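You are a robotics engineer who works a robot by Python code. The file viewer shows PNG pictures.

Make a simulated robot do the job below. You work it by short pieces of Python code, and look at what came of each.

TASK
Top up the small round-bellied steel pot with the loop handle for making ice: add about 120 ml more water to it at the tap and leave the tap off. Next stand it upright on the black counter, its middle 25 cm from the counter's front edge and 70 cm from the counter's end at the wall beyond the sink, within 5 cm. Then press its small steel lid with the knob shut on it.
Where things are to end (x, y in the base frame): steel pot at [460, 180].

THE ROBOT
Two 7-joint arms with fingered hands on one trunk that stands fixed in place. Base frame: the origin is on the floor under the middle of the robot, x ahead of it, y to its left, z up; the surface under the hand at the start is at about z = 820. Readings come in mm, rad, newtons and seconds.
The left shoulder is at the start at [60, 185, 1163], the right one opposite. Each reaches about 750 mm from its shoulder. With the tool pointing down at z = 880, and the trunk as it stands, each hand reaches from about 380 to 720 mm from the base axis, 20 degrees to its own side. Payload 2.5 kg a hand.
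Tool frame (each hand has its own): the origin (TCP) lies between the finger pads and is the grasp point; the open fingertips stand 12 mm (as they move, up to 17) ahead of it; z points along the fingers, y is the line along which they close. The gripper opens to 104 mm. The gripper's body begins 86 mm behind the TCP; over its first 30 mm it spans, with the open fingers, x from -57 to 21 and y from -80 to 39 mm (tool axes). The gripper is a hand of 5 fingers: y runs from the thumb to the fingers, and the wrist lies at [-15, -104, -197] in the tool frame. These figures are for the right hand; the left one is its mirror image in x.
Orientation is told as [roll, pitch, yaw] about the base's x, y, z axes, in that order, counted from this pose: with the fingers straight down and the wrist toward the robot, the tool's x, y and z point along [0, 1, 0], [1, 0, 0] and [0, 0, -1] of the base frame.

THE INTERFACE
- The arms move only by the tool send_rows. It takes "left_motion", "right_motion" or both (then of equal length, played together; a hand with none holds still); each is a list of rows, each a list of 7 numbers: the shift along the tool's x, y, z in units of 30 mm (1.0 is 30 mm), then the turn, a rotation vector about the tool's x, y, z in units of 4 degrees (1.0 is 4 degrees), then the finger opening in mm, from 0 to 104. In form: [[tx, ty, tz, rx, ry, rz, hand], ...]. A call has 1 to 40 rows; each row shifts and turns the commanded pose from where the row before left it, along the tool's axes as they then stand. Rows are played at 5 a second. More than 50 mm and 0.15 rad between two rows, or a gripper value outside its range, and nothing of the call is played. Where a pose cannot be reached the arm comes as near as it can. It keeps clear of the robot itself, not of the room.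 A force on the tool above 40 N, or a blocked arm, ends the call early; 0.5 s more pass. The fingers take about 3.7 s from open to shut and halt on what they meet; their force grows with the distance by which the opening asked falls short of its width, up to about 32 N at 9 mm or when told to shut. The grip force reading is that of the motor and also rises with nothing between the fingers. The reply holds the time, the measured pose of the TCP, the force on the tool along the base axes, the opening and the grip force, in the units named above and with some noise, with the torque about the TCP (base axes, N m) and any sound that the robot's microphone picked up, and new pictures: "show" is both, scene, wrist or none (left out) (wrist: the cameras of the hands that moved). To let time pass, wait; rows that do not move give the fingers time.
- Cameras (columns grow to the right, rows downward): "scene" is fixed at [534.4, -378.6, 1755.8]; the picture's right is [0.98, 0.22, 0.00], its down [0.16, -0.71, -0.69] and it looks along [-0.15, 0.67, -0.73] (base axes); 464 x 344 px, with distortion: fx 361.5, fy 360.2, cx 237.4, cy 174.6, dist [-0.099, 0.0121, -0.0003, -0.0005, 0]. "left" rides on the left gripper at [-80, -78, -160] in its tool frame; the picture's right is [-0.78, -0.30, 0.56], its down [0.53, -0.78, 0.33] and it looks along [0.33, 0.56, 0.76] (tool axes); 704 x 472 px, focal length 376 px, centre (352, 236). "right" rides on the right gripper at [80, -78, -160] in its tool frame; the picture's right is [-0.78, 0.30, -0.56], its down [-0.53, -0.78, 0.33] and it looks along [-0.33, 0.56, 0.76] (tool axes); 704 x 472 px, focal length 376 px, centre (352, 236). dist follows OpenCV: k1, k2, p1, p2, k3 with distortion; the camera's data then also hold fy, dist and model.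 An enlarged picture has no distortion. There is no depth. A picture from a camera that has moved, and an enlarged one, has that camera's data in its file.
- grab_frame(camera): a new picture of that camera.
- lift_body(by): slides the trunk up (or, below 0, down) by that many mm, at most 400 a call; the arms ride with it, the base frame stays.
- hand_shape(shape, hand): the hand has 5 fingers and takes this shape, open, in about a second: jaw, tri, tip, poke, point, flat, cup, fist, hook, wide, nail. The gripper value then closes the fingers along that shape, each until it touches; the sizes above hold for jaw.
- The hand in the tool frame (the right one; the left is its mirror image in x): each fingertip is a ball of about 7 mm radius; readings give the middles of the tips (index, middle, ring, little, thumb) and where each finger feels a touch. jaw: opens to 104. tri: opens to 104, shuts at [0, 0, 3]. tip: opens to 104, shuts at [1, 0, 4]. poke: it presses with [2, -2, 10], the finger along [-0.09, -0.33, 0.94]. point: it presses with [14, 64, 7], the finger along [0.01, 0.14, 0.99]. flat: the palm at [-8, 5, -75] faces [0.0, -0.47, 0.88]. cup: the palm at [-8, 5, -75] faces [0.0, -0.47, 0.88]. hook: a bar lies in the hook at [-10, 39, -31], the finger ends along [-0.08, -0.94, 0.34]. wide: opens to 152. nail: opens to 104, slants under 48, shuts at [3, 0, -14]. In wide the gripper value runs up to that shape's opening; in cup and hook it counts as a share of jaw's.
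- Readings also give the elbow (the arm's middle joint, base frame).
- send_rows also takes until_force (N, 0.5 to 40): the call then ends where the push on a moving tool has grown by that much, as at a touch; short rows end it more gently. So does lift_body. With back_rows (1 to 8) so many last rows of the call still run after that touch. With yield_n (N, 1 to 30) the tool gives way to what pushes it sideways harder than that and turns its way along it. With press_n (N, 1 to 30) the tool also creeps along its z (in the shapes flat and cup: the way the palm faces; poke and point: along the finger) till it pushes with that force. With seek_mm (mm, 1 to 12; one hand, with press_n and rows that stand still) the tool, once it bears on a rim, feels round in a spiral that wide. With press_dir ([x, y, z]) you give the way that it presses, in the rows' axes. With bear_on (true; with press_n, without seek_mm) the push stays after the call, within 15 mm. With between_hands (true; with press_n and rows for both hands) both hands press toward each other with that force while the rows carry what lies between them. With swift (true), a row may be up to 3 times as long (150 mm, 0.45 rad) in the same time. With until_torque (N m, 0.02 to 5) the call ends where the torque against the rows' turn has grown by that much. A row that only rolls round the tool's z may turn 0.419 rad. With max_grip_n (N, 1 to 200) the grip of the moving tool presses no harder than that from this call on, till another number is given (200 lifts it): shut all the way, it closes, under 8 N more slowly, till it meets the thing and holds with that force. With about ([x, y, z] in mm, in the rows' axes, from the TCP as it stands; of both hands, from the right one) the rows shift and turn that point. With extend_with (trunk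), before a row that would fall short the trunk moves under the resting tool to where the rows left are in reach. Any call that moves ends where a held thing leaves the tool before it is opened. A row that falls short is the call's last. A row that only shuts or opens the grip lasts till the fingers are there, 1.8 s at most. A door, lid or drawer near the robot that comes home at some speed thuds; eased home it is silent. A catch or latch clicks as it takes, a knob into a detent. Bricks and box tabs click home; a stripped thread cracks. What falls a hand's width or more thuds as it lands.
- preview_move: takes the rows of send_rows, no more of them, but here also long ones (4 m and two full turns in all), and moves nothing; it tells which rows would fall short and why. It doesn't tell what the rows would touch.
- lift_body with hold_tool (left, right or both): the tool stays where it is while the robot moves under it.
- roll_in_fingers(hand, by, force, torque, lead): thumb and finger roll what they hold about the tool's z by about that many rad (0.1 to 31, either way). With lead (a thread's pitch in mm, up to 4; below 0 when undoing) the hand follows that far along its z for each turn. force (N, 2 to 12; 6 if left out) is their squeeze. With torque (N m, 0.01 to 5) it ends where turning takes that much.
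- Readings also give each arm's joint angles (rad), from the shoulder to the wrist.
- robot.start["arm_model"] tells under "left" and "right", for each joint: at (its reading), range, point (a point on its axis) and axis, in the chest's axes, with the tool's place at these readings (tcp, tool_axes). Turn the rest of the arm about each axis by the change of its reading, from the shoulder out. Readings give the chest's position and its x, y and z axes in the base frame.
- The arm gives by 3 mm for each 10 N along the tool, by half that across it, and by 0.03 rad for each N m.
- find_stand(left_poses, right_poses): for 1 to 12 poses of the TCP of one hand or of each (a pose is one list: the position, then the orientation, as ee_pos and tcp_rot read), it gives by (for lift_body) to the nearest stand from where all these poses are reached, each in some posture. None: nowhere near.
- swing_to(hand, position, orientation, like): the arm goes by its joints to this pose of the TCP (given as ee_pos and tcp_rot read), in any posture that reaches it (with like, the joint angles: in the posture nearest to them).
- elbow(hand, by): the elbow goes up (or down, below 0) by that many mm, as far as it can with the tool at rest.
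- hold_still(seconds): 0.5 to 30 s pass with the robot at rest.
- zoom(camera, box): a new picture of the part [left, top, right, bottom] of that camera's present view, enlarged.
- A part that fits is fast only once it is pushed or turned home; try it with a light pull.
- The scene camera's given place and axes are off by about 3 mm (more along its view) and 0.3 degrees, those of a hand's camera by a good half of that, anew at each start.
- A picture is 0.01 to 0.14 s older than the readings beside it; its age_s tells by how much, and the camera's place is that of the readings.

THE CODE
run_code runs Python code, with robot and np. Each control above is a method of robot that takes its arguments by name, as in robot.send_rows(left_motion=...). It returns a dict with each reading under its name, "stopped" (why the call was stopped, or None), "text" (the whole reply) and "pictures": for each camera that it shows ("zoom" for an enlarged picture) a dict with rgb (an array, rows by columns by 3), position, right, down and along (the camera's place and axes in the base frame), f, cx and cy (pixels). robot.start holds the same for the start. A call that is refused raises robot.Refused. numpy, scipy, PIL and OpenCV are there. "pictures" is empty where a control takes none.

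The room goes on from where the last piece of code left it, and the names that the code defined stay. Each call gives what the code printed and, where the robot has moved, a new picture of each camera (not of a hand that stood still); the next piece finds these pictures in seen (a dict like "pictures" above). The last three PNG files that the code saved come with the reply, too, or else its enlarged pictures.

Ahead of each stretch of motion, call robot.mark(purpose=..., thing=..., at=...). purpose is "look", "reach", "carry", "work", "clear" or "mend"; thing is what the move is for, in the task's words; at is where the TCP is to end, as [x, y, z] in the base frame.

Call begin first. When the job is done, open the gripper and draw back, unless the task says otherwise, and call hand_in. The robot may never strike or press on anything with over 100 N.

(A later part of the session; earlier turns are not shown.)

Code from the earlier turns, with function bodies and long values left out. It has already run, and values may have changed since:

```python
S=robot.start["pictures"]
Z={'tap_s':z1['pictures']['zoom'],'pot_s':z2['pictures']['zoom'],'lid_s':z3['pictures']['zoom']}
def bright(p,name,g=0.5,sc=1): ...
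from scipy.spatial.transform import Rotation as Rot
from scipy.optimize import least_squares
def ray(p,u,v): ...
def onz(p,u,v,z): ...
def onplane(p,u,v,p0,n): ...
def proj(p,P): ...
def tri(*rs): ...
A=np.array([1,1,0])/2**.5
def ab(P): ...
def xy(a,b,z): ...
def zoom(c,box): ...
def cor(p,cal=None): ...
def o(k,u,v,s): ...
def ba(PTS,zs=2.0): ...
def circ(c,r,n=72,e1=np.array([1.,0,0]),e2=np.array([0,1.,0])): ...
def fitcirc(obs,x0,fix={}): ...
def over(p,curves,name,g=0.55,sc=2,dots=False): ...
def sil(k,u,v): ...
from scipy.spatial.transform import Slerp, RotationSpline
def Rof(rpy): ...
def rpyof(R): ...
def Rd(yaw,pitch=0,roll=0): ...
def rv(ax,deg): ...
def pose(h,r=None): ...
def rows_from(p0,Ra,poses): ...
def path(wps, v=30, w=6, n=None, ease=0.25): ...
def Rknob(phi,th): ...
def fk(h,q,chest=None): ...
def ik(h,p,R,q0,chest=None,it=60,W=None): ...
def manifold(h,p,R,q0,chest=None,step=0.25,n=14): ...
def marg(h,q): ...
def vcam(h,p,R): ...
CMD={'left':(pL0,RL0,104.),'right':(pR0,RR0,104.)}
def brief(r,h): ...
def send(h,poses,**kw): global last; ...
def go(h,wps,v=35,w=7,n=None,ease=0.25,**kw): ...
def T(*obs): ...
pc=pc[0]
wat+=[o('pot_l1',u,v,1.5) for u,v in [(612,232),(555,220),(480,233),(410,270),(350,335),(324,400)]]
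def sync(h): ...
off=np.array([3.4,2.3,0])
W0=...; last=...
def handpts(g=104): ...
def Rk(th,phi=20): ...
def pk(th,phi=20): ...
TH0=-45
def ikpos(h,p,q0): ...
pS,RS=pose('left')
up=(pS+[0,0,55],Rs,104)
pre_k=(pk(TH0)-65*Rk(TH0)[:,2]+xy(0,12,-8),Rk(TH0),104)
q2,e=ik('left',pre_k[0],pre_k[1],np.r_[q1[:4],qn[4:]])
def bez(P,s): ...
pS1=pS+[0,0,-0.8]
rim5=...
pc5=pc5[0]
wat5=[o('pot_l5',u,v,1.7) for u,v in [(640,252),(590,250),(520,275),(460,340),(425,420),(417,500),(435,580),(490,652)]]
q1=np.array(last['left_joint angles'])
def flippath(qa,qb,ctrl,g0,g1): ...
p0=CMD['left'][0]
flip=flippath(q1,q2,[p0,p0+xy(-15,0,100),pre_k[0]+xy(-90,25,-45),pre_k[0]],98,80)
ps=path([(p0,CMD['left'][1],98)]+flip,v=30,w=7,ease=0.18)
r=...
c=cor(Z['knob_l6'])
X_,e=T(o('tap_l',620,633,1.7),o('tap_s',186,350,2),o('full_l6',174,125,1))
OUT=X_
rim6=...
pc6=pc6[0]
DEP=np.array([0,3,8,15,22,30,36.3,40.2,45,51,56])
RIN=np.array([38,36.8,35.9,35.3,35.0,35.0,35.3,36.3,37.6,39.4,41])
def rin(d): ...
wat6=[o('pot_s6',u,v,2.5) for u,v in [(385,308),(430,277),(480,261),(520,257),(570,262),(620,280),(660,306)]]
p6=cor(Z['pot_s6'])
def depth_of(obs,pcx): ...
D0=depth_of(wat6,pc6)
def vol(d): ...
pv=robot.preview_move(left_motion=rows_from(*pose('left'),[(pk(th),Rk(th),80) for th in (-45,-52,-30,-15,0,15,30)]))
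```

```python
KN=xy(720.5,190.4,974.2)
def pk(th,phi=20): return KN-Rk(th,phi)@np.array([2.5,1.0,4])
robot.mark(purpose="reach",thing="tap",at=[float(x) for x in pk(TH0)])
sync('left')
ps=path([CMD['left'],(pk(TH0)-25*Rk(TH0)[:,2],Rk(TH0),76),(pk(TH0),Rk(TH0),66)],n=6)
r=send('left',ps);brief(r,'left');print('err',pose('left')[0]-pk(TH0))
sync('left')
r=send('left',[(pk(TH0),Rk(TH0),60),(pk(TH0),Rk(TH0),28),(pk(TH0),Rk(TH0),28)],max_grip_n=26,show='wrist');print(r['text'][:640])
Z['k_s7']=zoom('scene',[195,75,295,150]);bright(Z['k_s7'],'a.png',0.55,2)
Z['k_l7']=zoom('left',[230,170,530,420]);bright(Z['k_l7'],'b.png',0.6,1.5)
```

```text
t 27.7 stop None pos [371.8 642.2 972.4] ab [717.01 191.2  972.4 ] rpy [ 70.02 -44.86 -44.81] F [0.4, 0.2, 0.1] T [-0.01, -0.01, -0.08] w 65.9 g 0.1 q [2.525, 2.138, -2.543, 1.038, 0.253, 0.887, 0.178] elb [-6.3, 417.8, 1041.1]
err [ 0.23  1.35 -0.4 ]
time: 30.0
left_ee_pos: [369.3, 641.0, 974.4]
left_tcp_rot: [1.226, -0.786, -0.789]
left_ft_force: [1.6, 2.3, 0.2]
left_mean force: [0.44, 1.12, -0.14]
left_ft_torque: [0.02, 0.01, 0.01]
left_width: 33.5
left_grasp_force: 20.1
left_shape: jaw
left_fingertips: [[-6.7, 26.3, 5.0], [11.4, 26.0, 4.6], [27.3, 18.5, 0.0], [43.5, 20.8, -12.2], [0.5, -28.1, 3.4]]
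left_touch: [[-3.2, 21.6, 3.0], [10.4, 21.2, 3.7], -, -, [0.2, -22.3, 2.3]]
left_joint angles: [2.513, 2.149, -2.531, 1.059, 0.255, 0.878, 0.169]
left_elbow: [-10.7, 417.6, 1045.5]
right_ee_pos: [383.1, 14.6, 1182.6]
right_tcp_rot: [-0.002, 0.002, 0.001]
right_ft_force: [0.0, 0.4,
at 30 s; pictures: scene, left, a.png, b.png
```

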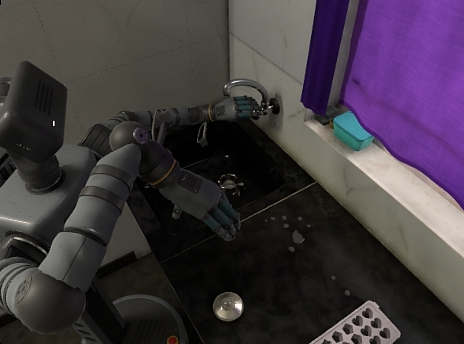

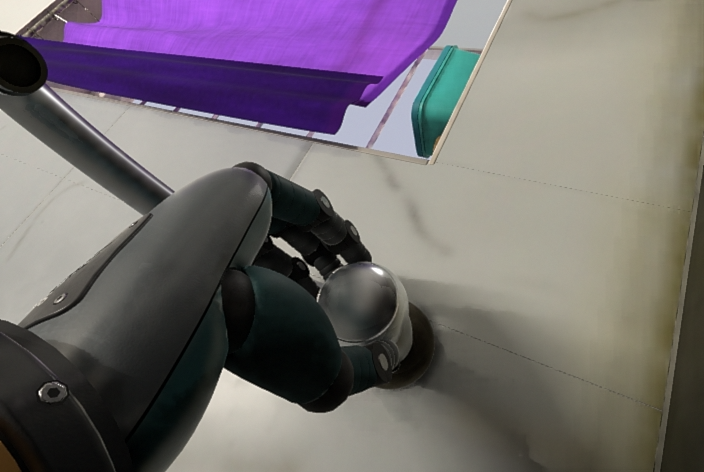

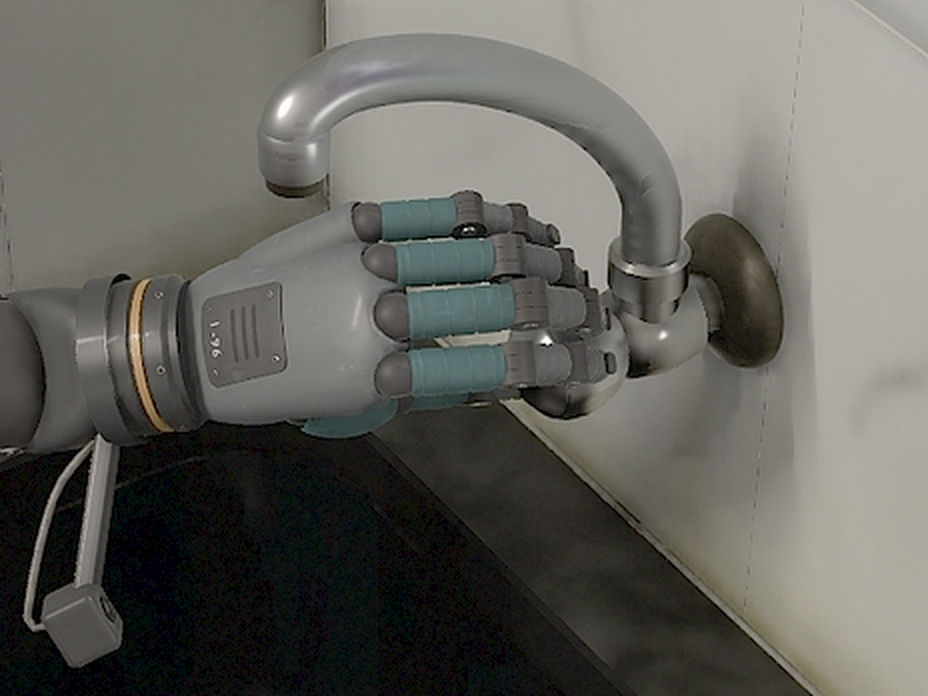

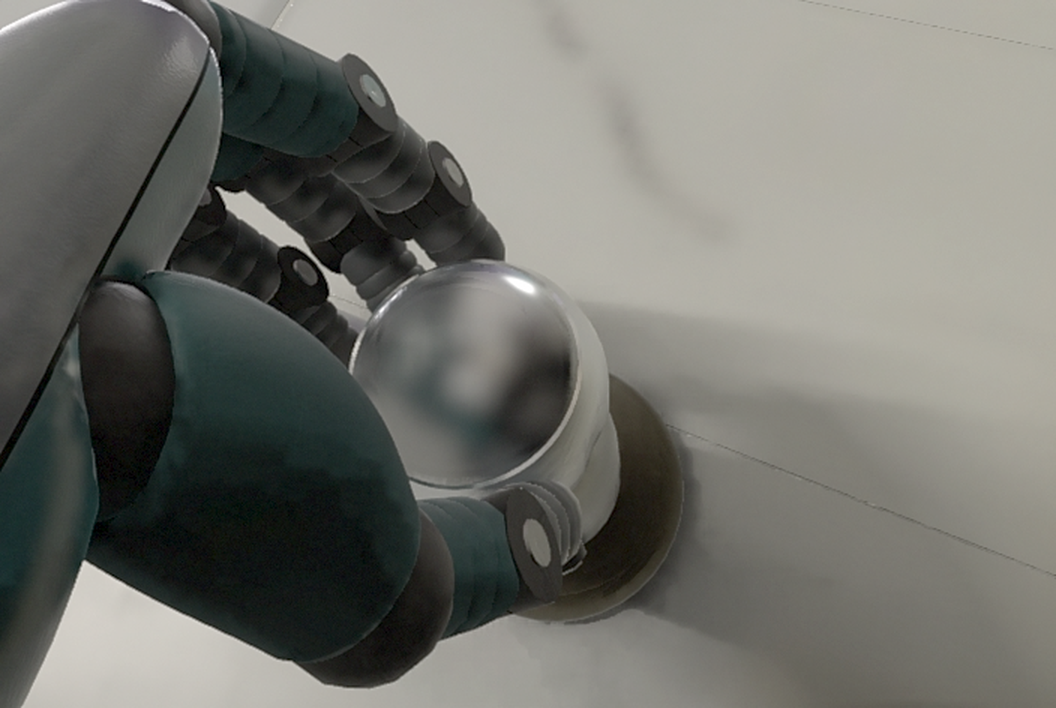

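```python
from scipy.ndimage import map_coordinates, gaussian_filter
import time
pK,RK=pose('left');ax_t=RK.T@(-A);c_t=RK.T@(KN-pK);print(ax_t,c_t)
ANG=0.
def angle(r): return float(np.degrees(Rot.from_matrix(pose('left',r)[1]@RK.T).as_rotvec())@(-A))
def turn(steps,**kw):
    global last,ANG
    r=robot.send_rows(left_motion=[[0,0,0,*[float(x) for x in ax_t*d/4],22] for d in steps],about=[float(x) for x in c_t],**kw);last=r;ANG+=sum(steps);return r
BOXP=[200,168,264,216];BOXT=[195,75,295,150]
I0=np.mean([zoom('scene',BOXP)['rgb'].astype(float) for _ in range(3)],0)
J0=np.mean([zoom('scene',BOXT)['rgb'].astype(float) for _ in range(2)],0)
vd=pc6[:2]-p6['position'][:2];a0=np.arctan2(vd[1],vd[0])
angs=a0+np.radians(np.r_[np.arange(-50,-13,1.5),np.arange(14,50,1.5)])
DS=np.arange(6,49,0.25)
ARC=np.array([proj(p6,np.c_[pc6[0]+rin(d)*np.cos(angs),pc6[1]+rin(d)*np.sin(angs),np.full(len(angs),pc6[2]-d)]) for d in DS])
def level(img):
    D=gaussian_filter(img.astype(float)-I0,(0.6,0.6,0))
    sc=0
    for ch in range(3):
        f=lambda dv:map_coordinates(D[...,ch],[ARC[...,1]+dv,ARC[...,0]],order=1)
        sc=sc+(np.abs(f(1.5))-np.abs(f(-1.5))).mean(1)/3
    i=sc.argmax();return (DS[i] if sc[i]>3 else D0),sc[i]
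su=proj(p6,np.array([[OUT[0],OUT[1],760.]]))[0];tu=proj(cor(Z['k_s7']),np.array([[OUT[0],OUT[1],920.]]))[0];print(su,tu)
def band(img,base,u,v0,v1):
    D=(img.astype(float)-base).mean(2)[v0:v1].mean(0);u=int(u);return float(D[u-12:u+13].max()-np.median(D[u-40:u+41]))
LOG=[]
def look(top=True):
    r=robot.zoom(camera='scene',box=BOXP);p=r['pictures']['zoom'];p['cam']='scene'
    d,sc=level(p['rgb']);e=dict(t=r.get('time'),d=d,sc=round(sc,1),ml=round(vol(d),1),s1=round(band(p['rgb'],I0,su[0],3,38),1),p=p)
    if top:
        e['q']=zoom('scene',BOXT);e['s2']=round(band(e['q']['rgb'],J0,tu[0],270,340),1)
    LOG.append(e);return e
def pe(e):return {k:v for k,v in e.items() if k not in 'pq'}
t0=time.time();print(pe(look()),time.time()-t0)
KEYS=set(last.keys())
def extra(r):return {k:r[k] for k in r if k not in KEYS}
robot.mark(purpose="work",thing="tap",at=[float(x) for x in pK])
for i in range(9):
    r=turn([4.],until_torque=0.6);e=look()
    print(r['time'],ANG,round(angle(r),1),r['stopped'],'tq',round(float(np.array(r['left_ft_torque'])@(-A)),2),r['left_ft_force'],r['left_grasp_force'],extra(r),pe(e))
    if r['stopped'] or e['s1']>6 or e['s2']>8 or e['ml']>6 or any('sound' in k for k in r):break
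r=robot.hold_still(seconds=0.8);e=look();print(r['time'],extra(r),pe(e))
if e['ml']>30:
    r=turn([-ANG/4]*4+[-1.5,-1.5],until_torque=0.6);print('closed',r['time'],r['stopped'],angle(r));e=look();print(pe(e))
over(e['p'],[circ([pc6[0],pc6[1],pc6[2]-d],rin(d),36) for d in (e['d'],20)],'a.png',0.55,2,True);bright(e['q'],'b.png',0.55,1.5)
```

```text
[-0.34  0.   -0.94] [0.8  1.06 6.21]
[209.03  20.79] [152.92 298.88]
{'t': None, 'd': np.float64(49.25650762180035), 'sc': np.float64(0.1), 'ml': 0.0, 's1': 0.2, 's2': 0.2} 0.48824453353881836
30.7 4.0 3.7 None tq -0.2 [0.2, 2.2, -0.5] 25.7 {} {'t': None, 'd': np.float64(49.25650762180035), 'sc': np.float64(0.2), 'ml': 0.0, 's1': 0.4, 's2': 0.2}
31.2 8.0 7.5 None tq -0.3 [-0.4, 1.3, -0.3] 26.0 {} {'t': None, 'd': np.float64(49.25650762180035), 'sc': np.float64(0.2), 'ml': 0.0, 's1': 0.5, 's2': 0.2}
31.8 12.0 11.7 None tq -0.28 [0.1, 1.7, -1.0] 26.0 {} {'t': None, 'd': np.float64(49.25650762180035), 'sc': np.float64(0.2), 'ml': 0.0, 's1': 97.3, 's2': 83.6}
32.8 {} {'t': None, 'd': np.float64(46.5), 'sc': np.float64(4.7), 'ml': 12.8, 's1': 55.0, 's2': 9.9}
at 33 s; pictures: scene, left, a.png, b.png
```

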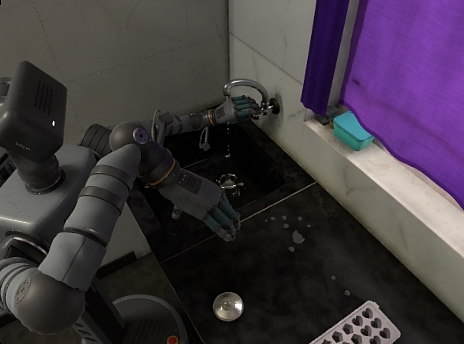

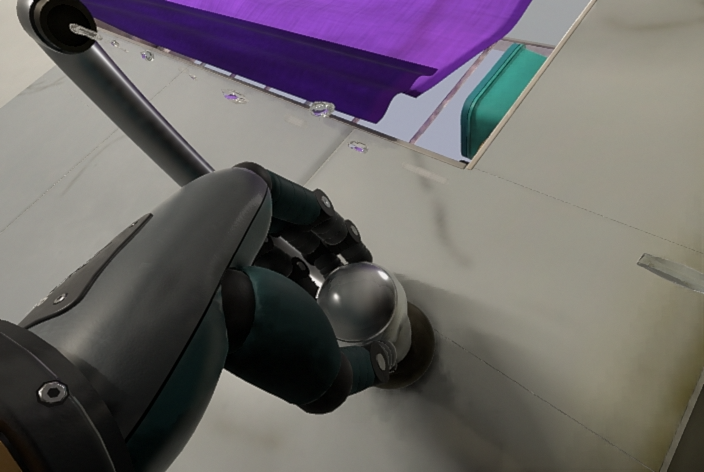

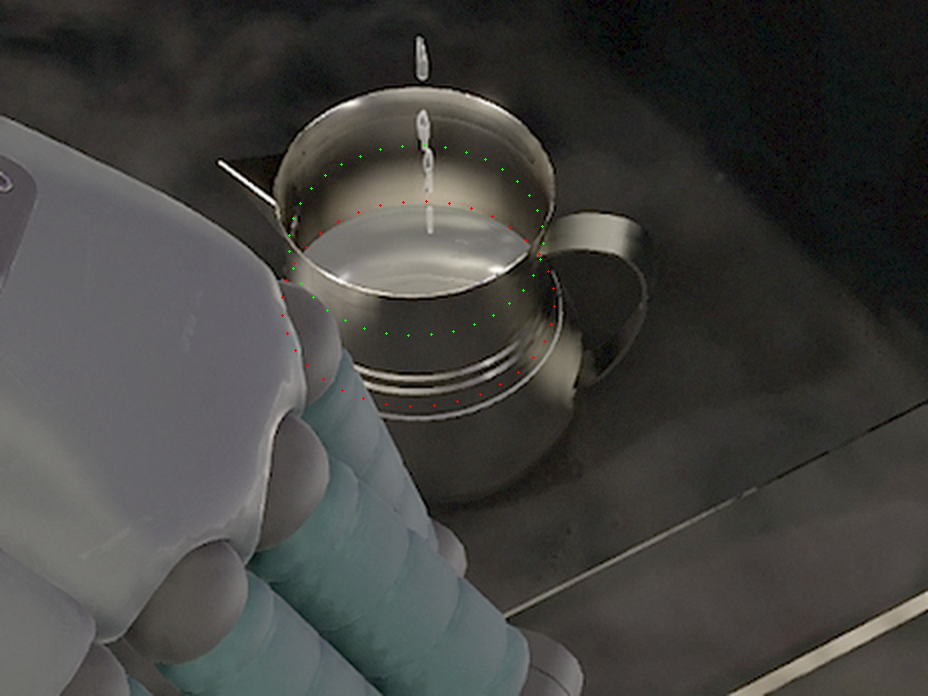

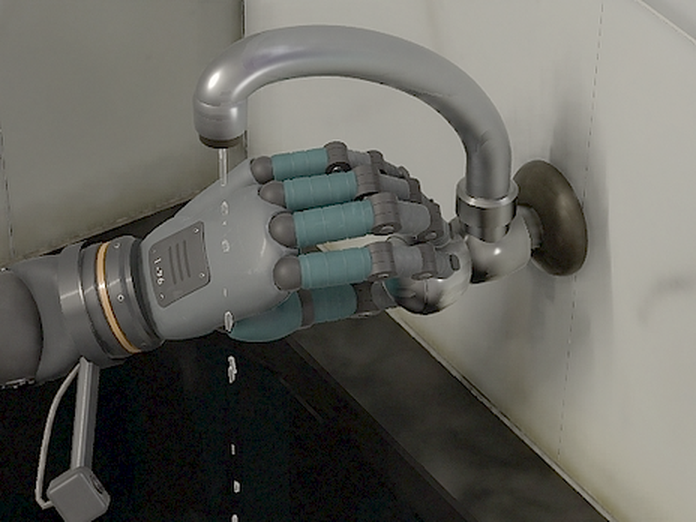

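```python
H=[];closed=False
for i in range(40):
    r=robot.hold_still(seconds=0.5);last=r;e=look(False);H.append((r['time'],e['ml']))
    h=np.array(H[-8:]);rate=np.polyfit(h[:,0],h[:,1],1)[0] if len(h)>2 else 8
    print(r['time'],e['d'],e['sc'],e['ml'],e['s1'],round(rate,1),extra(r))
    if e['ml']+max(rate,0)*0.9>=120:
        r=turn([-ANG/3]*3+[-1.5,-1.5],until_torque=0.7);closed=True
        print('closed',r['time'],r['stopped'],angle(r),float(np.array(r['left_ft_torque'])@(-A)),extra(r));break
    if i==7 and (rate<2.5):break
if closed:
    r=robot.hold_still(seconds=1.0);last=r;print(angle(r),float(np.array(r['left_ft_torque'])@(-A)))
e=look();print(pe(e))
over(e['p'],[circ([pc6[0],pc6[1],pc6[2]-d],rin(d),36) for d in (e['d'],20)],'a.png',0.55,2,True);bright(e['q'],'b.png',0.55,1.5)
```

```text
37.1 45.0 16.2 19.6 45.9 8 {}
37.8 44.75 16.1 20.7 50.4 8 {}
38.5 44.0 15.8 24.0 67.3 3.1 {}
39.2 43.0 14.8 28.3 32.8 4.2 {}
39.8 43.0 15.7 28.3 28.7 3.7 {}
40.5 41.0 14.8 36.8 0.4 4.8 {}
41.4 40.0 13.9 41.0 0.4 5.2 {}
42.0 39.0 12.0 45.1 97.8 5.4 {}
42.7 37.75 11.4 50.1 63.0 6.1 {}
43.3 36.0 11.0 57.0 0.3 6.7 {}
44.0 35.25 12.1 60.0 100.7 7.0 {}
44.7 34.25 10.0 63.9 46.4 7.2 {}
45.4 33.5 14.8 66.8 36.4 6.5 {}
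46.0 32.5 16.0 70.7 0.3 6.4 {}
46.7 31.75 17.2 73.6 48.1 5.9 {}
47.4 30.75 19.1 77.4 0.3 5.5 {}
48.0 30.0 18.0 80.3 0.3 5.0 {}
48.7 29.0 20.0 84.2 10.7 5.1 {}
49.4 27.75 23.7 89.0 10.8 5.3 {}
50.0 27.0 26.3 91.9 10.5 5.4 {}
50.7 26.0 29.7 95.7 10.6 5.4 {}
51.4 25.0 31.7 99.6 10.6 5.6 {}
52.0 23.75 33.8 104.4 10.5 5.8 {}
52.7 22.75 37.2 108.2 10.5 5.9 {}
53.4 22.25 37.8 110.2 10.6 5.7 {}
54.1 21.0 40.4 115.0 10.4 5.6 {}
closed 55.4 None -2.0618540139299277 0.26162950903902255 {}
-2.234669386496298 0.282842712474619
{'t': None, 'd': np.float64(19.0), 'sc': np.float64(42.8), 'ml': 122.7, 's1': 44.4, 's2': 0.2}
at 57 s; pictures: scene, left, a.png, b.png
```

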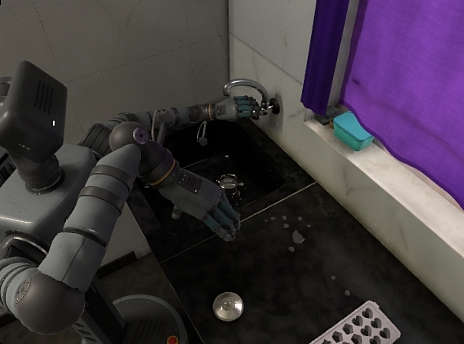

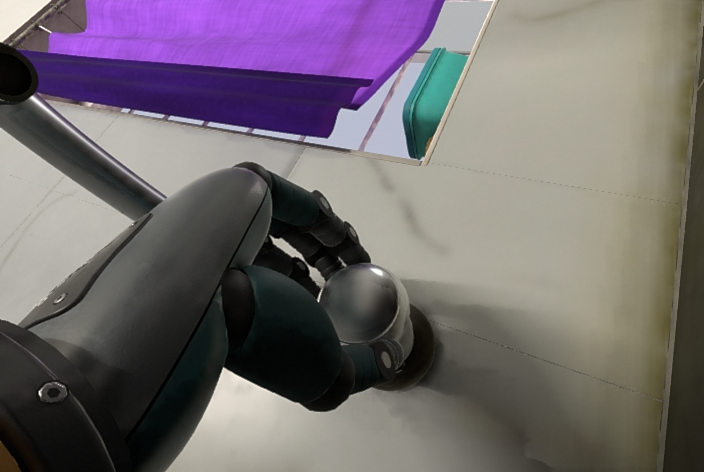

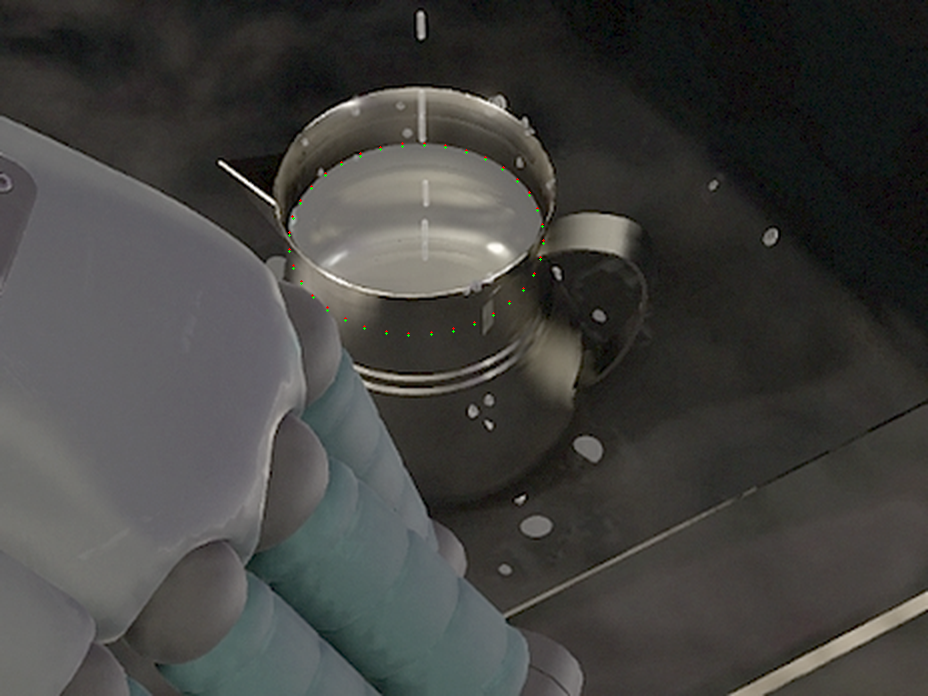

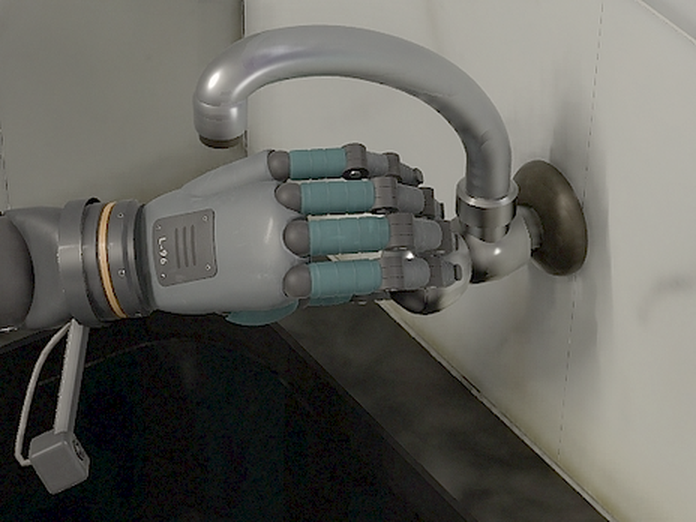

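```python
r=turn([-1.25]*4,until_torque=0.2);print(r['time'],r['stopped'],angle(r),float(np.array(r['left_ft_torque'])@(-A)),r['left_ft_force'],r['left_touch'],extra(r))
r=robot.hold_still(seconds=1.0);last=r;print(angle(r),float(np.array(r['left_ft_torque'])@(-A)));brief(r,'left')
for i in range(3): e=look();print(pe(e))
over(e['p'],[circ([pc6[0],pc6[1],pc6[2]-d],rin(d),36) for d in (e['d'],)],'a.png',0.55,2,True);bright(e['q'],'b.png',0.55,1.5)
```

```text
60.4 None -7.2766261908330145 0.4666904755831213 [1.7, 4.7, -0.6] [[-4.1, 21.6, 3.3], [9.3, 21.6, 4.0], None, None, [0.2, -23.1, 3.0]] {}
-7.276755915000937 0.5232590180780451
t 61.4 stop None pos [371.1 641.5 971.9] ab [716.02 191.2  971.9 ] rpy [ 70.07 -37.76 -44.98] F [0.7, 3.1, -2.0] T [-0.36, -0.38, 0.08] w 31.1 g 26.3 q [2.466, 2.155, -2.443, 1.121, 0.099, 0.805, 0.202] elb [-16.5, 417.2, 1046.2]
{'t': None, 'd': np.float64(19.75), 'sc': np.float64(41.8), 'ml': 119.8, 's1': 0.3, 's2': 0.2}
{'t': None, 'd': np.float64(19.75), 'sc': np.float64(41.9), 'ml': 119.8, 's1': 0.4, 's2': 0.2}
{'t': None, 'd': np.float64(19.75), 'sc': np.float64(41.9), 'ml': 119.8, 's1': 0.2, 's2': 0.1}
at 61 s; pictures: scene, left, a.png, b.png
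```

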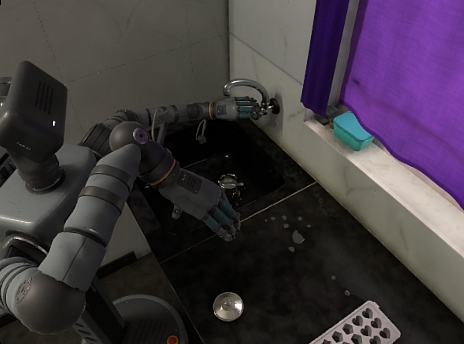

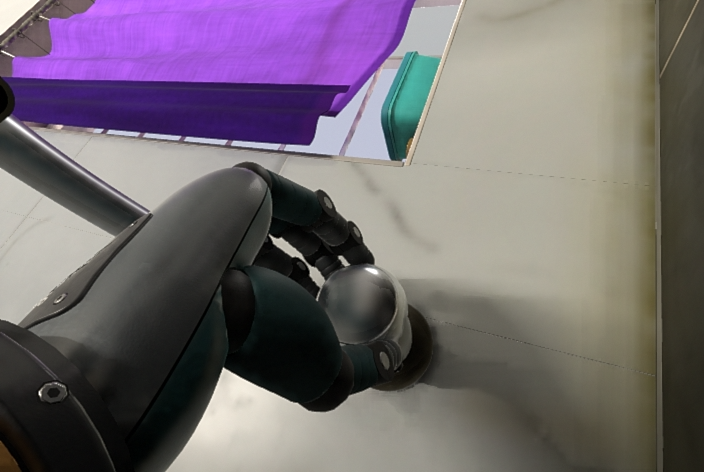

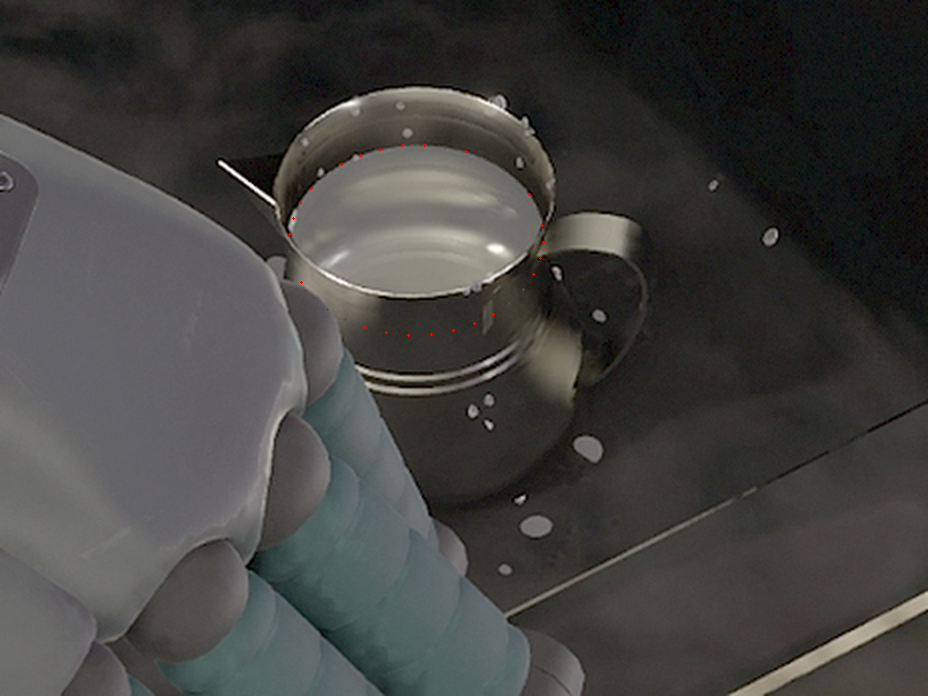

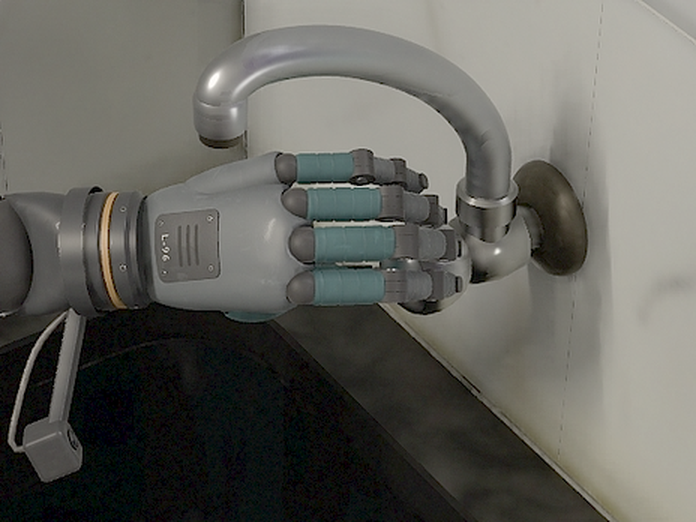

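```python
sync('left');pN,RN=pose('left');qN=np.array(last['left_joint angles'])
Rs=Rd(50.4)
pg2=np.array([pc5[0],pc5[1]-0.3,pc5[2]-17.5])-Rs@off
back=(pN-62*RN[:,2]+xy(0,8,-5),RN,80)
pre2=(pg2+[0,0,52],Rs,104)
FIN=np.array([460,180.,820.3])
def clearance(ps):
    out=[]
    for P,Q,g in ps:
        H=handpts(g);Wp=P+H[:,:3]@Q.T;a_=ab(Wp)
        out.append([(np.linalg.norm(Wp-KN,axis=1)-H[:,3]-24).min(),(np.linalg.norm(Wp-OUT,axis=1)-H[:,3]-13).min(),(a_[:,0]+H[:,3]).max(),(a_[:,2]-H[:,3]).min()])
    return np.array(out)
def carry2(yaw):
    Rf=Rd(yaw);pf=FIN+[0,0,71]-Rf@off
    return [(pg2+xy(-5,-10,90),Rs,55),(xy(545,60,895),Rd(42),55),(xy(490,-100,922),Rd((42+yaw)/2),55),(pf+[0,0,14],Rf,55)]
ctrl=[back[0],back[0]+xy(-90,25,-45),pre2[0]+xy(-15,0,100),pre2[0]]
sl=Slerp([0,1],Rot.from_matrix([RN,Rs]))
cands={'geo':[(bez(ctrl,s_),sl(s_).as_matrix(),80+24*s_) for s_ in np.linspace(0,1,21)[1:]]}
qb,_=ik('left',back[0],back[1],qN);qe,_=ik('left',pre2[0],pre2[1],q1)
cands['joint']=flippath(qb,qe,ctrl,80,104);cands['joint'][-1]=pre2
qb2,_=ik('left',back[0],back[1],q2)
cands['rev']=flippath(qb2,qe,ctrl,80,104);cands['rev'][-1]=pre2
PS={}
for n_,c_ in cands.items():
    ps=path([(pN,RN,66),back]+c_,v=32,w=7,ease=0.18);PS[n_]=ps
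    cl=clearance(ps);print(n_,len(ps),cl[5:].min(0),cl.max(0))
    for yaw in (10,30):
        pv=robot.preview_move(left_motion=rows_from(pN,RN,ps+[(pg2,Rs,100)]+carry2(yaw)));print('  ',yaw,pv['text'].split('\n')[0])
    q=qN.copy()
    for i,(P,Q,g) in enumerate(ps):
        q,e=ik('left',P,Q,q)
        if i%4==0 or i==len(ps)-1:print('     ',q,ab(fk('left',q)[2][3]))
```

```text
geo 20 [ 48.88  58.52 639.39 723.34] [148.69 161.34 728.49 908.68]
   10 left hand would fall short: row 19, 20, 21, 22, 23, 24, 25 (row 19: joint 1, 5 at its end (1 is at the shoulder); short by 10.0 mm and 0.052 rad; another posture of the arm reaches the last pose; with extend_with the robot looks for a place from which the rows are in reach)
   30 left hand would fall short: row 19, 20, 21, 22, 23, 24, 25 (row 19: joint 1, 5 at its end (1 is at the shoulder); short by 10.0 mm and 0.052 rad; another posture of the arm reaches the last pose; with extend_with the robot looks for a place from which the rows are in reach)
      [ 2.48  2.15 -2.46  1.1   0.1   0.82  0.2 ] [ 285.9   304.29 1045.9 ]
      [ 2.14  2.41 -2.2   1.51  0.11  0.63  0.26] [ 200.66  333.64 1052.43]
      [ 2.07  2.58 -2.23  1.88  0.21  0.07  0.36] [ 150.58  332.19 1048.03]
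      [ 2.27  2.59 -2.37  1.96  0.28 -0.48  0.46] [ 166.57  310.92 1009.59]
      [ 2.58  2.5  -2.56  1.71  0.37 -0.85  0.6 ] [224.53 278.17 977.71]
      [ 2.69  2.46 -2.63  1.57  0.43 -0.91  0.62] [246.44 265.34 972.53]
joint 23 [ 44.31  52.25 648.53 723.34] [148.69 148.89 728.73 928.36]
   10 every row is in reach
   30 every row is in reach
      [ 2.48  2.15 -2.46  1.09  0.1   0.82  0.2 ] [ 286.22  304.   1045.68]
      [ 2.08  2.31 -2.19  1.42  0.09  0.73  0.32] [ 219.94  338.21 1070.6 ]
      [ 1.54  2.25 -2.    1.65  0.12  0.44  0.72] [ 220.09  354.96 1160.09]
      [ 0.93  2.05 -1.73  1.75  0.2   0.12  1.14] [ 286.9   326.23 1224.66]
      [ 0.63  1.78 -1.54  1.7   0.41 -0.27  1.42] [ 347.89  292.73 1193.31]
      [ 0.74  1.58 -1.71  1.59  0.27 -0.49  1.97] [ 370.21  273.09 1149.79]
      [ 0.73  1.56 -1.71  1.57  0.26 -0.51  2.05] [ 372.66  270.   1145.04]
rev 26 [ 36.94  42.42 658.08 723.34] [148.69 148.89 729.26 937.32]
   10 every row is in reach
   30 every row is in reach
      [ 2.49  2.15 -2.46  1.09  0.1   0.82  0.2 ] [ 286.87  303.5  1045.39]
      [ 2.16  2.31 -2.21  1.37  0.08  0.78  0.25] [ 227.1   332.57 1060.15]
      [ 1.5   2.17 -1.92  1.51  0.02  0.62  0.73] [ 240.64  350.5  1166.15]
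      [ 0.94  2.08 -1.64  1.57 -0.04  0.5   1.25] [ 280.84  327.66 1229.91]
      [ 0.39  1.95 -1.33  1.6  -0.07  0.25  1.8 ] [ 336.77  289.48 1240.97]
      [-0.36  1.81 -0.76  1.6   0.1  -0.17  2.15] [ 382.82  253.61 1206.95]
      [-0.54  1.56 -0.44  1.57  0.28 -0.5   2.01] [ 370.75  272.09 1145.24]
      [-0.53  1.55 -0.43  1.57  0.27 -0.51  2.  ] [ 369.28  273.3  1141.81]
at 61 s; pictures: scene
```

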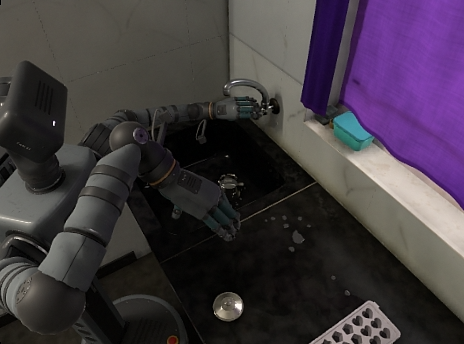

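```python
pre2=(pg2+[0,0,58],Rs,104)
ctrl=[back[0],back[0]+xy(-75,15,-45),pre2[0]+xy(-10,0,100),pre2[0]]
c_=flippath(qb,qe,ctrl,80,104);c_[-1]=pre2
robot.mark(purpose="clear",thing="tap",at=[float(x) for x in pN])
r=send('left',[(pN,RN,62)]);brief(r,'left');sync('left')
ps=path([CMD['left'],back]+c_,v=32,w=7,ease=0.18)
pv=robot.preview_move(left_motion=rows_from(*CMD['left'][:2],ps+[(pg2,Rs,100)]+carry2(20)));print(pv['text'].split('\n')[0])
if 'every row' in pv['text']:
    robot.mark(purpose="reach",thing="steel pot",at=[float(x) for x in pg2])
    r=send('left',ps,show='wrist');brief(r,'left');print(pre2[0])
    Z['pot_l8']=zoom('left',[270,212,570,413]);over(Z['pot_l8'],[circ(pc5[:3],38.7),circ(pc5[:3]-[0,0,19.75],35.1)],'a.png',0.6,1.7,True)
    e=look();print(pe(e));bright(e['q'],'b.png',0.55,1.5)
```

```text
t 63.9 stop None pos [371.2 641.6 971.5] ab [716.16 191.2  971.5 ] rpy [ 70.24 -37.01 -45.21] F [0.0, 0.1, 0.3] T [0.03, -0.01, 0.02] w 61.3 g 0.0 q [2.475, 2.149, -2.454, 1.107, 0.096, 0.81, 0.195] elb [-15.6, 416.0, 1046.0]
every row is in reach
t 68.8 stop None pos [290.3 541.2 742.6] ab [587.96 177.41 742.6 ] rpy [ 0.29  0.   50.02] F [-0.5, 0.0, 0.7] T [0.02, -0.01, 0.03] w 96.5 g 0.1 q [0.806, 1.6, -1.772, 1.625, 0.265, -0.531, 2.023] elb [62.0, 454.8, 1153.0]
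[291.9  543.24 741.34]
{'t': None, 'd': np.float64(19.75), 'sc': np.float64(39.3), 'ml': 119.8, 's1': 0.1, 's2': 0.3}
at 70 s; pictures: scene, left, a.png, b.png
```

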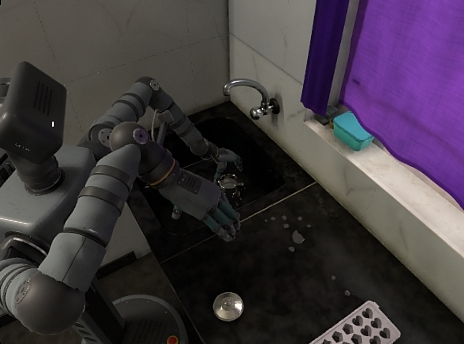

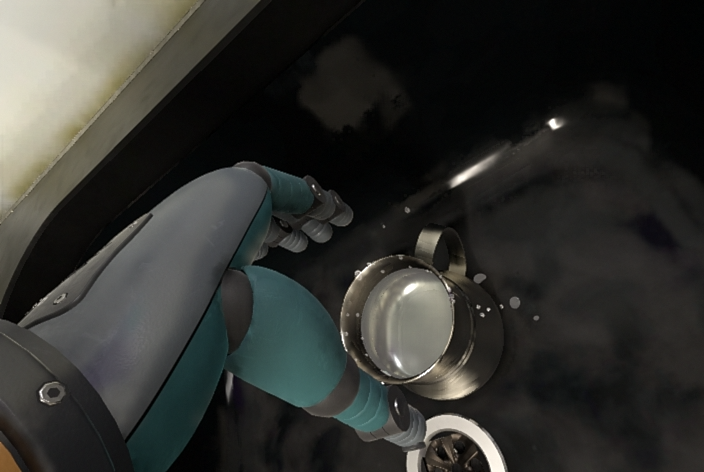

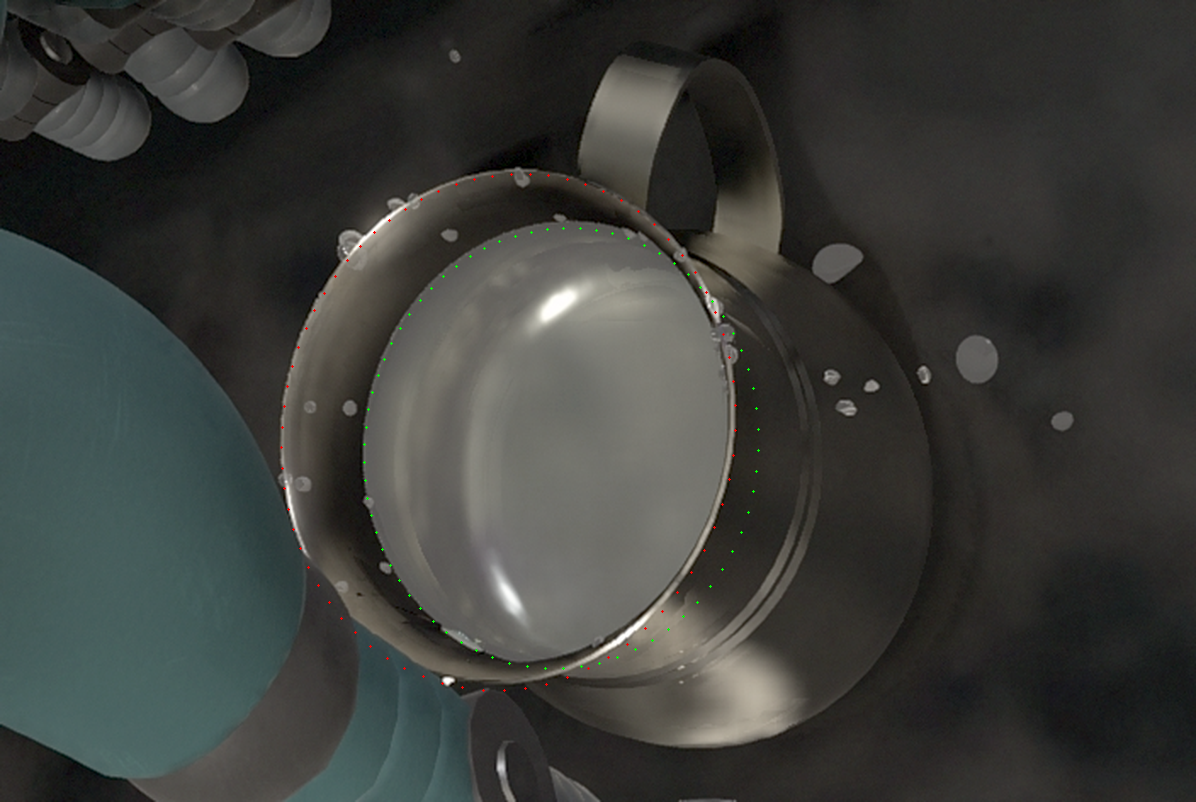

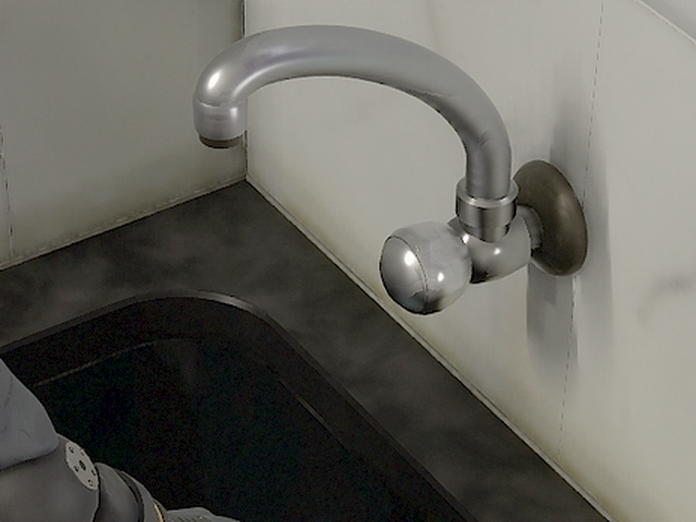

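```python
sync('left')
ps=path([CMD['left'],(pg2,Rs,96)],n=6)+[(pg2,Rs,55)]*2
r=send('left',ps,max_grip_n=20,show='wrist');brief(r,'left');print(r['left_touch'],r['left_mean force'],pg2)
```

```text
t 74.7 stop None pos [291.6 543.  683.5] ab [590.15 177.77 683.5 ] rpy [-0.29 -0.06 50.59] F [-0.3, -1.2, -0.5] T [0.0, 0.01, -0.06] w 66.0 g 20.6 q [0.682, 1.401, -1.794, 1.396, 0.054, -0.475, 2.32] elb [99.2, 447.2, 1109.5]
[[-5.5, 35.8, 3.9], [9.4, 37.3, 3.8], [24.4, 32.0, 1.1], None, [1.4, -34.3, 2.1]] [-0.63, -0.56, 0.07] [291.9  543.24 683.34]
at 75 s; pictures: scene, left
```

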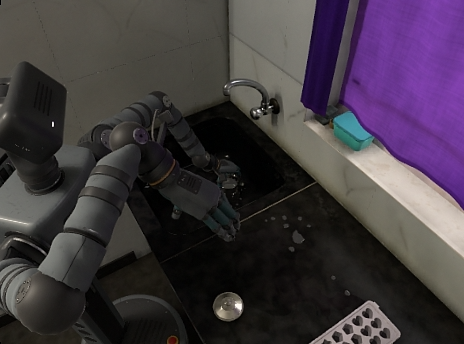

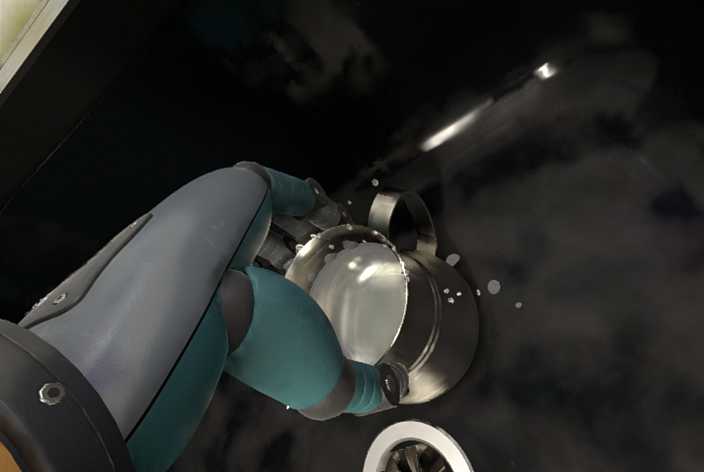

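```python
sync('left');p0=CMD['left'][0]
off2=np.array([3.6,1.2,0]);Rf=Rd(20);pf=FIN+[0,0,71]-Rf@off2
wp=[(p0+xy(-3,-5,75),Rs,55),(xy(555,100,885),Rd(44),55),(xy(505,-50,925),Rd(33),55),(pf+xy(6,16,28),Rd(21),55),(pf+[0,0,12],Rf,55)]
ps=path([CMD['left']]+wp,v=26,ease=0.22)
for P,Q,g in ps[5:16]:print(ab(P),end=' ')
print(clearance(ps).min(0))
pv=robot.preview_move(left_motion=rows_from(*CMD['left'][:2],ps+[(pf-[0,0,4],Rf,55)]));print(len(ps),pv['text'].split('\n')[0])
if 'every row' in pv['text']:
    robot.mark(purpose="carry",thing="steel pot",at=[float(x) for x in pf])
    r=send('left',ps,show='wrist');brief(r,'left');print(r['left_touch'],extra(r))
    r=robot.hold_still(seconds=1.5);last=r;W1=r['left_mean force'];print('weight',W0,W1,pf)
```

```text
[587.2  172.86 757.72] [584.62 167.82 782.13] [580.25 158.47 807.6 ] [574.56 145.86 832.4 ] [568.05 131.   854.82] [561.19 114.94 873.18] [554.47  98.68 885.79] [547.58  80.25 895.3 ] [540.19  58.45 904.14] [532.4   34.31 911.91] [524.33   8.86 918.21] [ 94.94  86.5  514.76 673.65]
28 every row is in reach
t 81.2 stop None pos [461.4 178.4 902.2] ab [ 452.41 -200.11  902.2 ] rpy [-0.11 -0.06 20.4 ] F [0.2, -0.1, -3.9] T [-0.02, -0.05, 0.02] w 63.5 g 20.1 q [1.061, 0.855, -1.208, 2.073, 0.618, -1.621, 1.435] elb [227.9, 376.0, 1078.1]
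[[-6.0, 35.5, 4.3], [9.6, 37.5, 4.1], [24.1, 32.3, 0.0], None, [1.3, -34.2, 3.2]] {}
weight [-0.05, 0.11, -3.35] [0.04, 0.16, -4.75] [460.1  176.21 891.3 ]
at 83 s; pictures: scene, left
```

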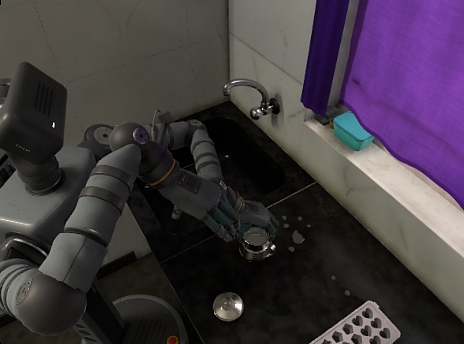

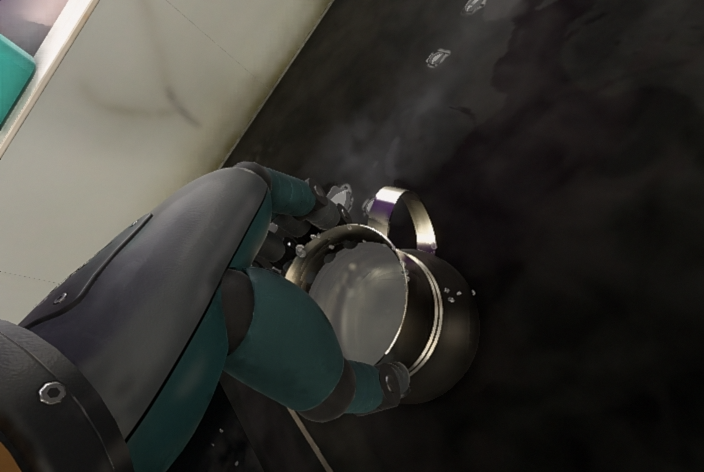

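```python
r=robot.hold_still(seconds=4);last=r;W2=r['left_mean force'];print('weight',W2,r['right_mean force'])
sync('left');p0=CMD['left'][0]
r=go('left',[(np.r_[pf[:2],886],Rf,55)],v=3,ease=0.1,until_force=4.0,show='wrist');print(extra(r))
```

```text
weight [0.08, -0.02, -4.44] [0.11, 0.07, 0.09]
t 88.5 stop stopped in row 7 (left hand): the force on the tool changed by as much as was asked; the commanded pose now lies on the row's line, as far along as the tool got pos [462.7 176.6 892.9] ab [ 452.05 -202.3   892.9 ] rpy [-0.06 -0.06 19.82] F [0.1, 1.5, -2.8] T [0.0, -0.04, -0.02] w 63.3 g 20.4 q [1.063, 0.855, -1.25, 2.063, 0.602, -1.588, 1.452] elb [231.4, 376.9, 1074.3]
{'stopped in row 7 (left hand)': "the force on the tool changed by as much as was asked; the commanded pose now lies on the row's line, as far along as the tool got"}
at 89 s; pictures: scene, left
```

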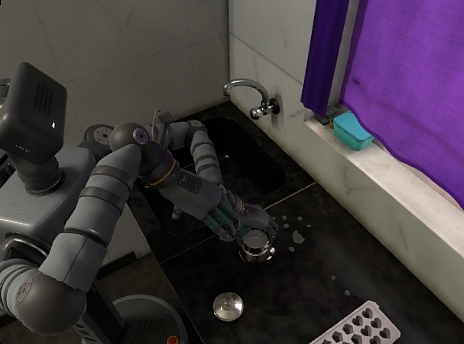

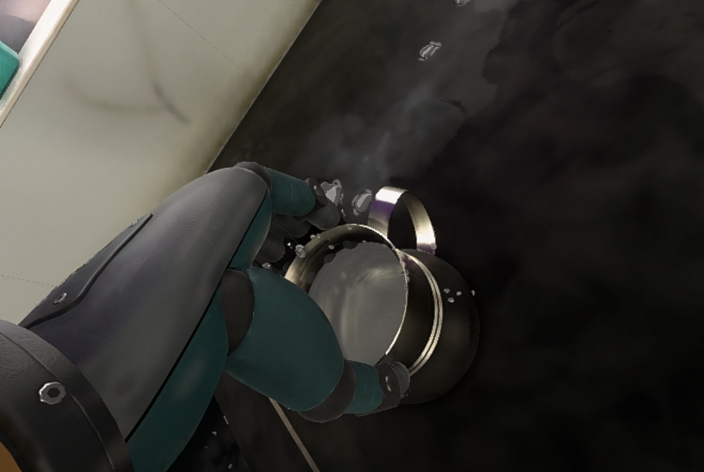

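```python
sync('left');pP,RP=pose('left');potc=pP+RP@off2;potc[2]=908.7;print(potc)
Rl=Rd(25)
HR=handpts(20)*[-1,1,1,1];WR=np.array([462,180,950])+HR[:,:3]@Rl.T
for p_,R_ in [([400,430,1000],Rd(-10,-15)),([420,420,960],Rd(-10,-20,-10)),([400,420,960],Rd(0,-15,-15)),([400,400,960],Rd(0,-15,-20)),([390,420,960],Rd(10,-10,-25))]:
    p_=np.array(p_,float);HL=handpts();WL=p_+HL[:,:3]@R_.T
    dd=(np.linalg.norm(WL[:,None]-WR[None],axis=2)-HL[:,3:4]-HR[:,3]).min()
    vc=vcam('left',p_,R_)
    pv=robot.preview_move(left_motion=rows_from(pP,RP,[(pP+[0,0,50],RP,100),(p_,R_,100)]))
    print(p_,proj(vc,potc),vc['position'],round(dd),pv['text'].split('\n')[0][:100])
```

```text
[462.61 180.39 908.7 ]
[ 400.  430. 1000.] [[698.72  66.06]] [ 270.65  369.99 1134.68] 133 every row is in reach
[420. 420. 960.] [[680.88 104.07]] [ 280.63  391.29 1094.99] 148 every row is in reach
[400. 420. 960.] [[700.17 123.31]] [ 278.99  382.72 1109.79] 140 every row is in reach
[400. 400. 960.] [[650.09 160.23]] [ 278.32  378.21 1112.28] 136 every row is in reach
[390. 420. 960.] [[705.03 183.93]] [ 284.55  395.17 1123.51] 150 every row is in reach
at 89 s; pictures: scene
```

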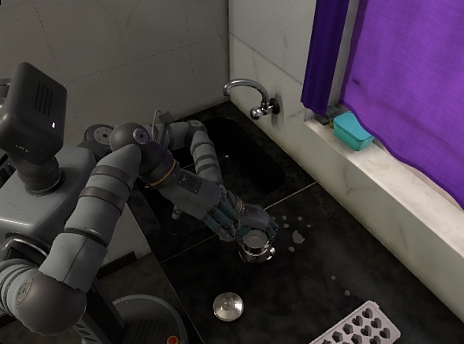

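```python
rest=(np.array([425,355,970.]),Rd(0,-10,-18),100)
HL=handpts();WL=rest[0]+HL[:,:3]@rest[1].T
print((np.linalg.norm(WL[:,None]-WR[None],axis=2)-HL[:,3:4]-HR[:,3]).min(),clearance([rest]),proj(vcam('left',*rest[:2]),potc))
p1=pP+[0,0,-1.0]
ps=[(p1,RP,55),(p1,RP,96)]+path([(p1,RP,96),(pP+[0,0,42],RP,100),(pP+[-6,35,68],Rd(17,-1,-3),100),rest],v=28,ease=0.25)
pv=robot.preview_move(left_motion=rows_from(pP,RP,ps));print(len(ps),pv['text'].split('\n')[0])
if 'every row' in pv['text']:
    robot.mark(purpose="clear",thing="steel pot",at=[float(x) for x in rest[0]])
    r=send('left',ps,show='wrist');brief(r,'left')
    def zat(cam,P,w):
        c=S['scene'] if cam=='scene' else vcam(cam,*pose(cam))
        u,v=proj(cor(c),P)[0];W,Hh=(464,344) if cam=='scene' else (704,472);h=w*Hh/W
        u=np.clip(u,w/2,W-w/2);v=np.clip(v,h/2,Hh-h/2)
        return zoom(cam,[u-w/2,v-h/2,u+w/2,v+h/2])
    Z['pot_s9']=zat('scene',potc-[0,0,15],66);over(Z['pot_s9'],[circ(potc,38.7,36)],'a.png',0.6,2.5,True)
    Z['pot_l9']=zat('left',potc-[0,0,10],240);over(Z['pot_l9'],[circ(potc,38.7,36)],'b.png',0.6,1.7,True)
```

```text
75.4276126516816 [[190.47  63.43 640.25 948.23]] [[613.99 201.89]]
14 every row is in reach
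t 92.4 stop None pos [421.6 353.7 971.2] ab [548.22 -48.01 971.2 ] rpy [-17.88  -9.74   0.17] F [0.5, 0.4, -0.2] T [0.01, 0.01, -0.01] w 96.5 g 0.0 q [0.927, 1.772, -1.133, 1.939, 1.831, -0.49, 0.127] elb [35.9, 452.6, 1191.3]
at 92 s; pictures: scene, left, a.png, b.png
```

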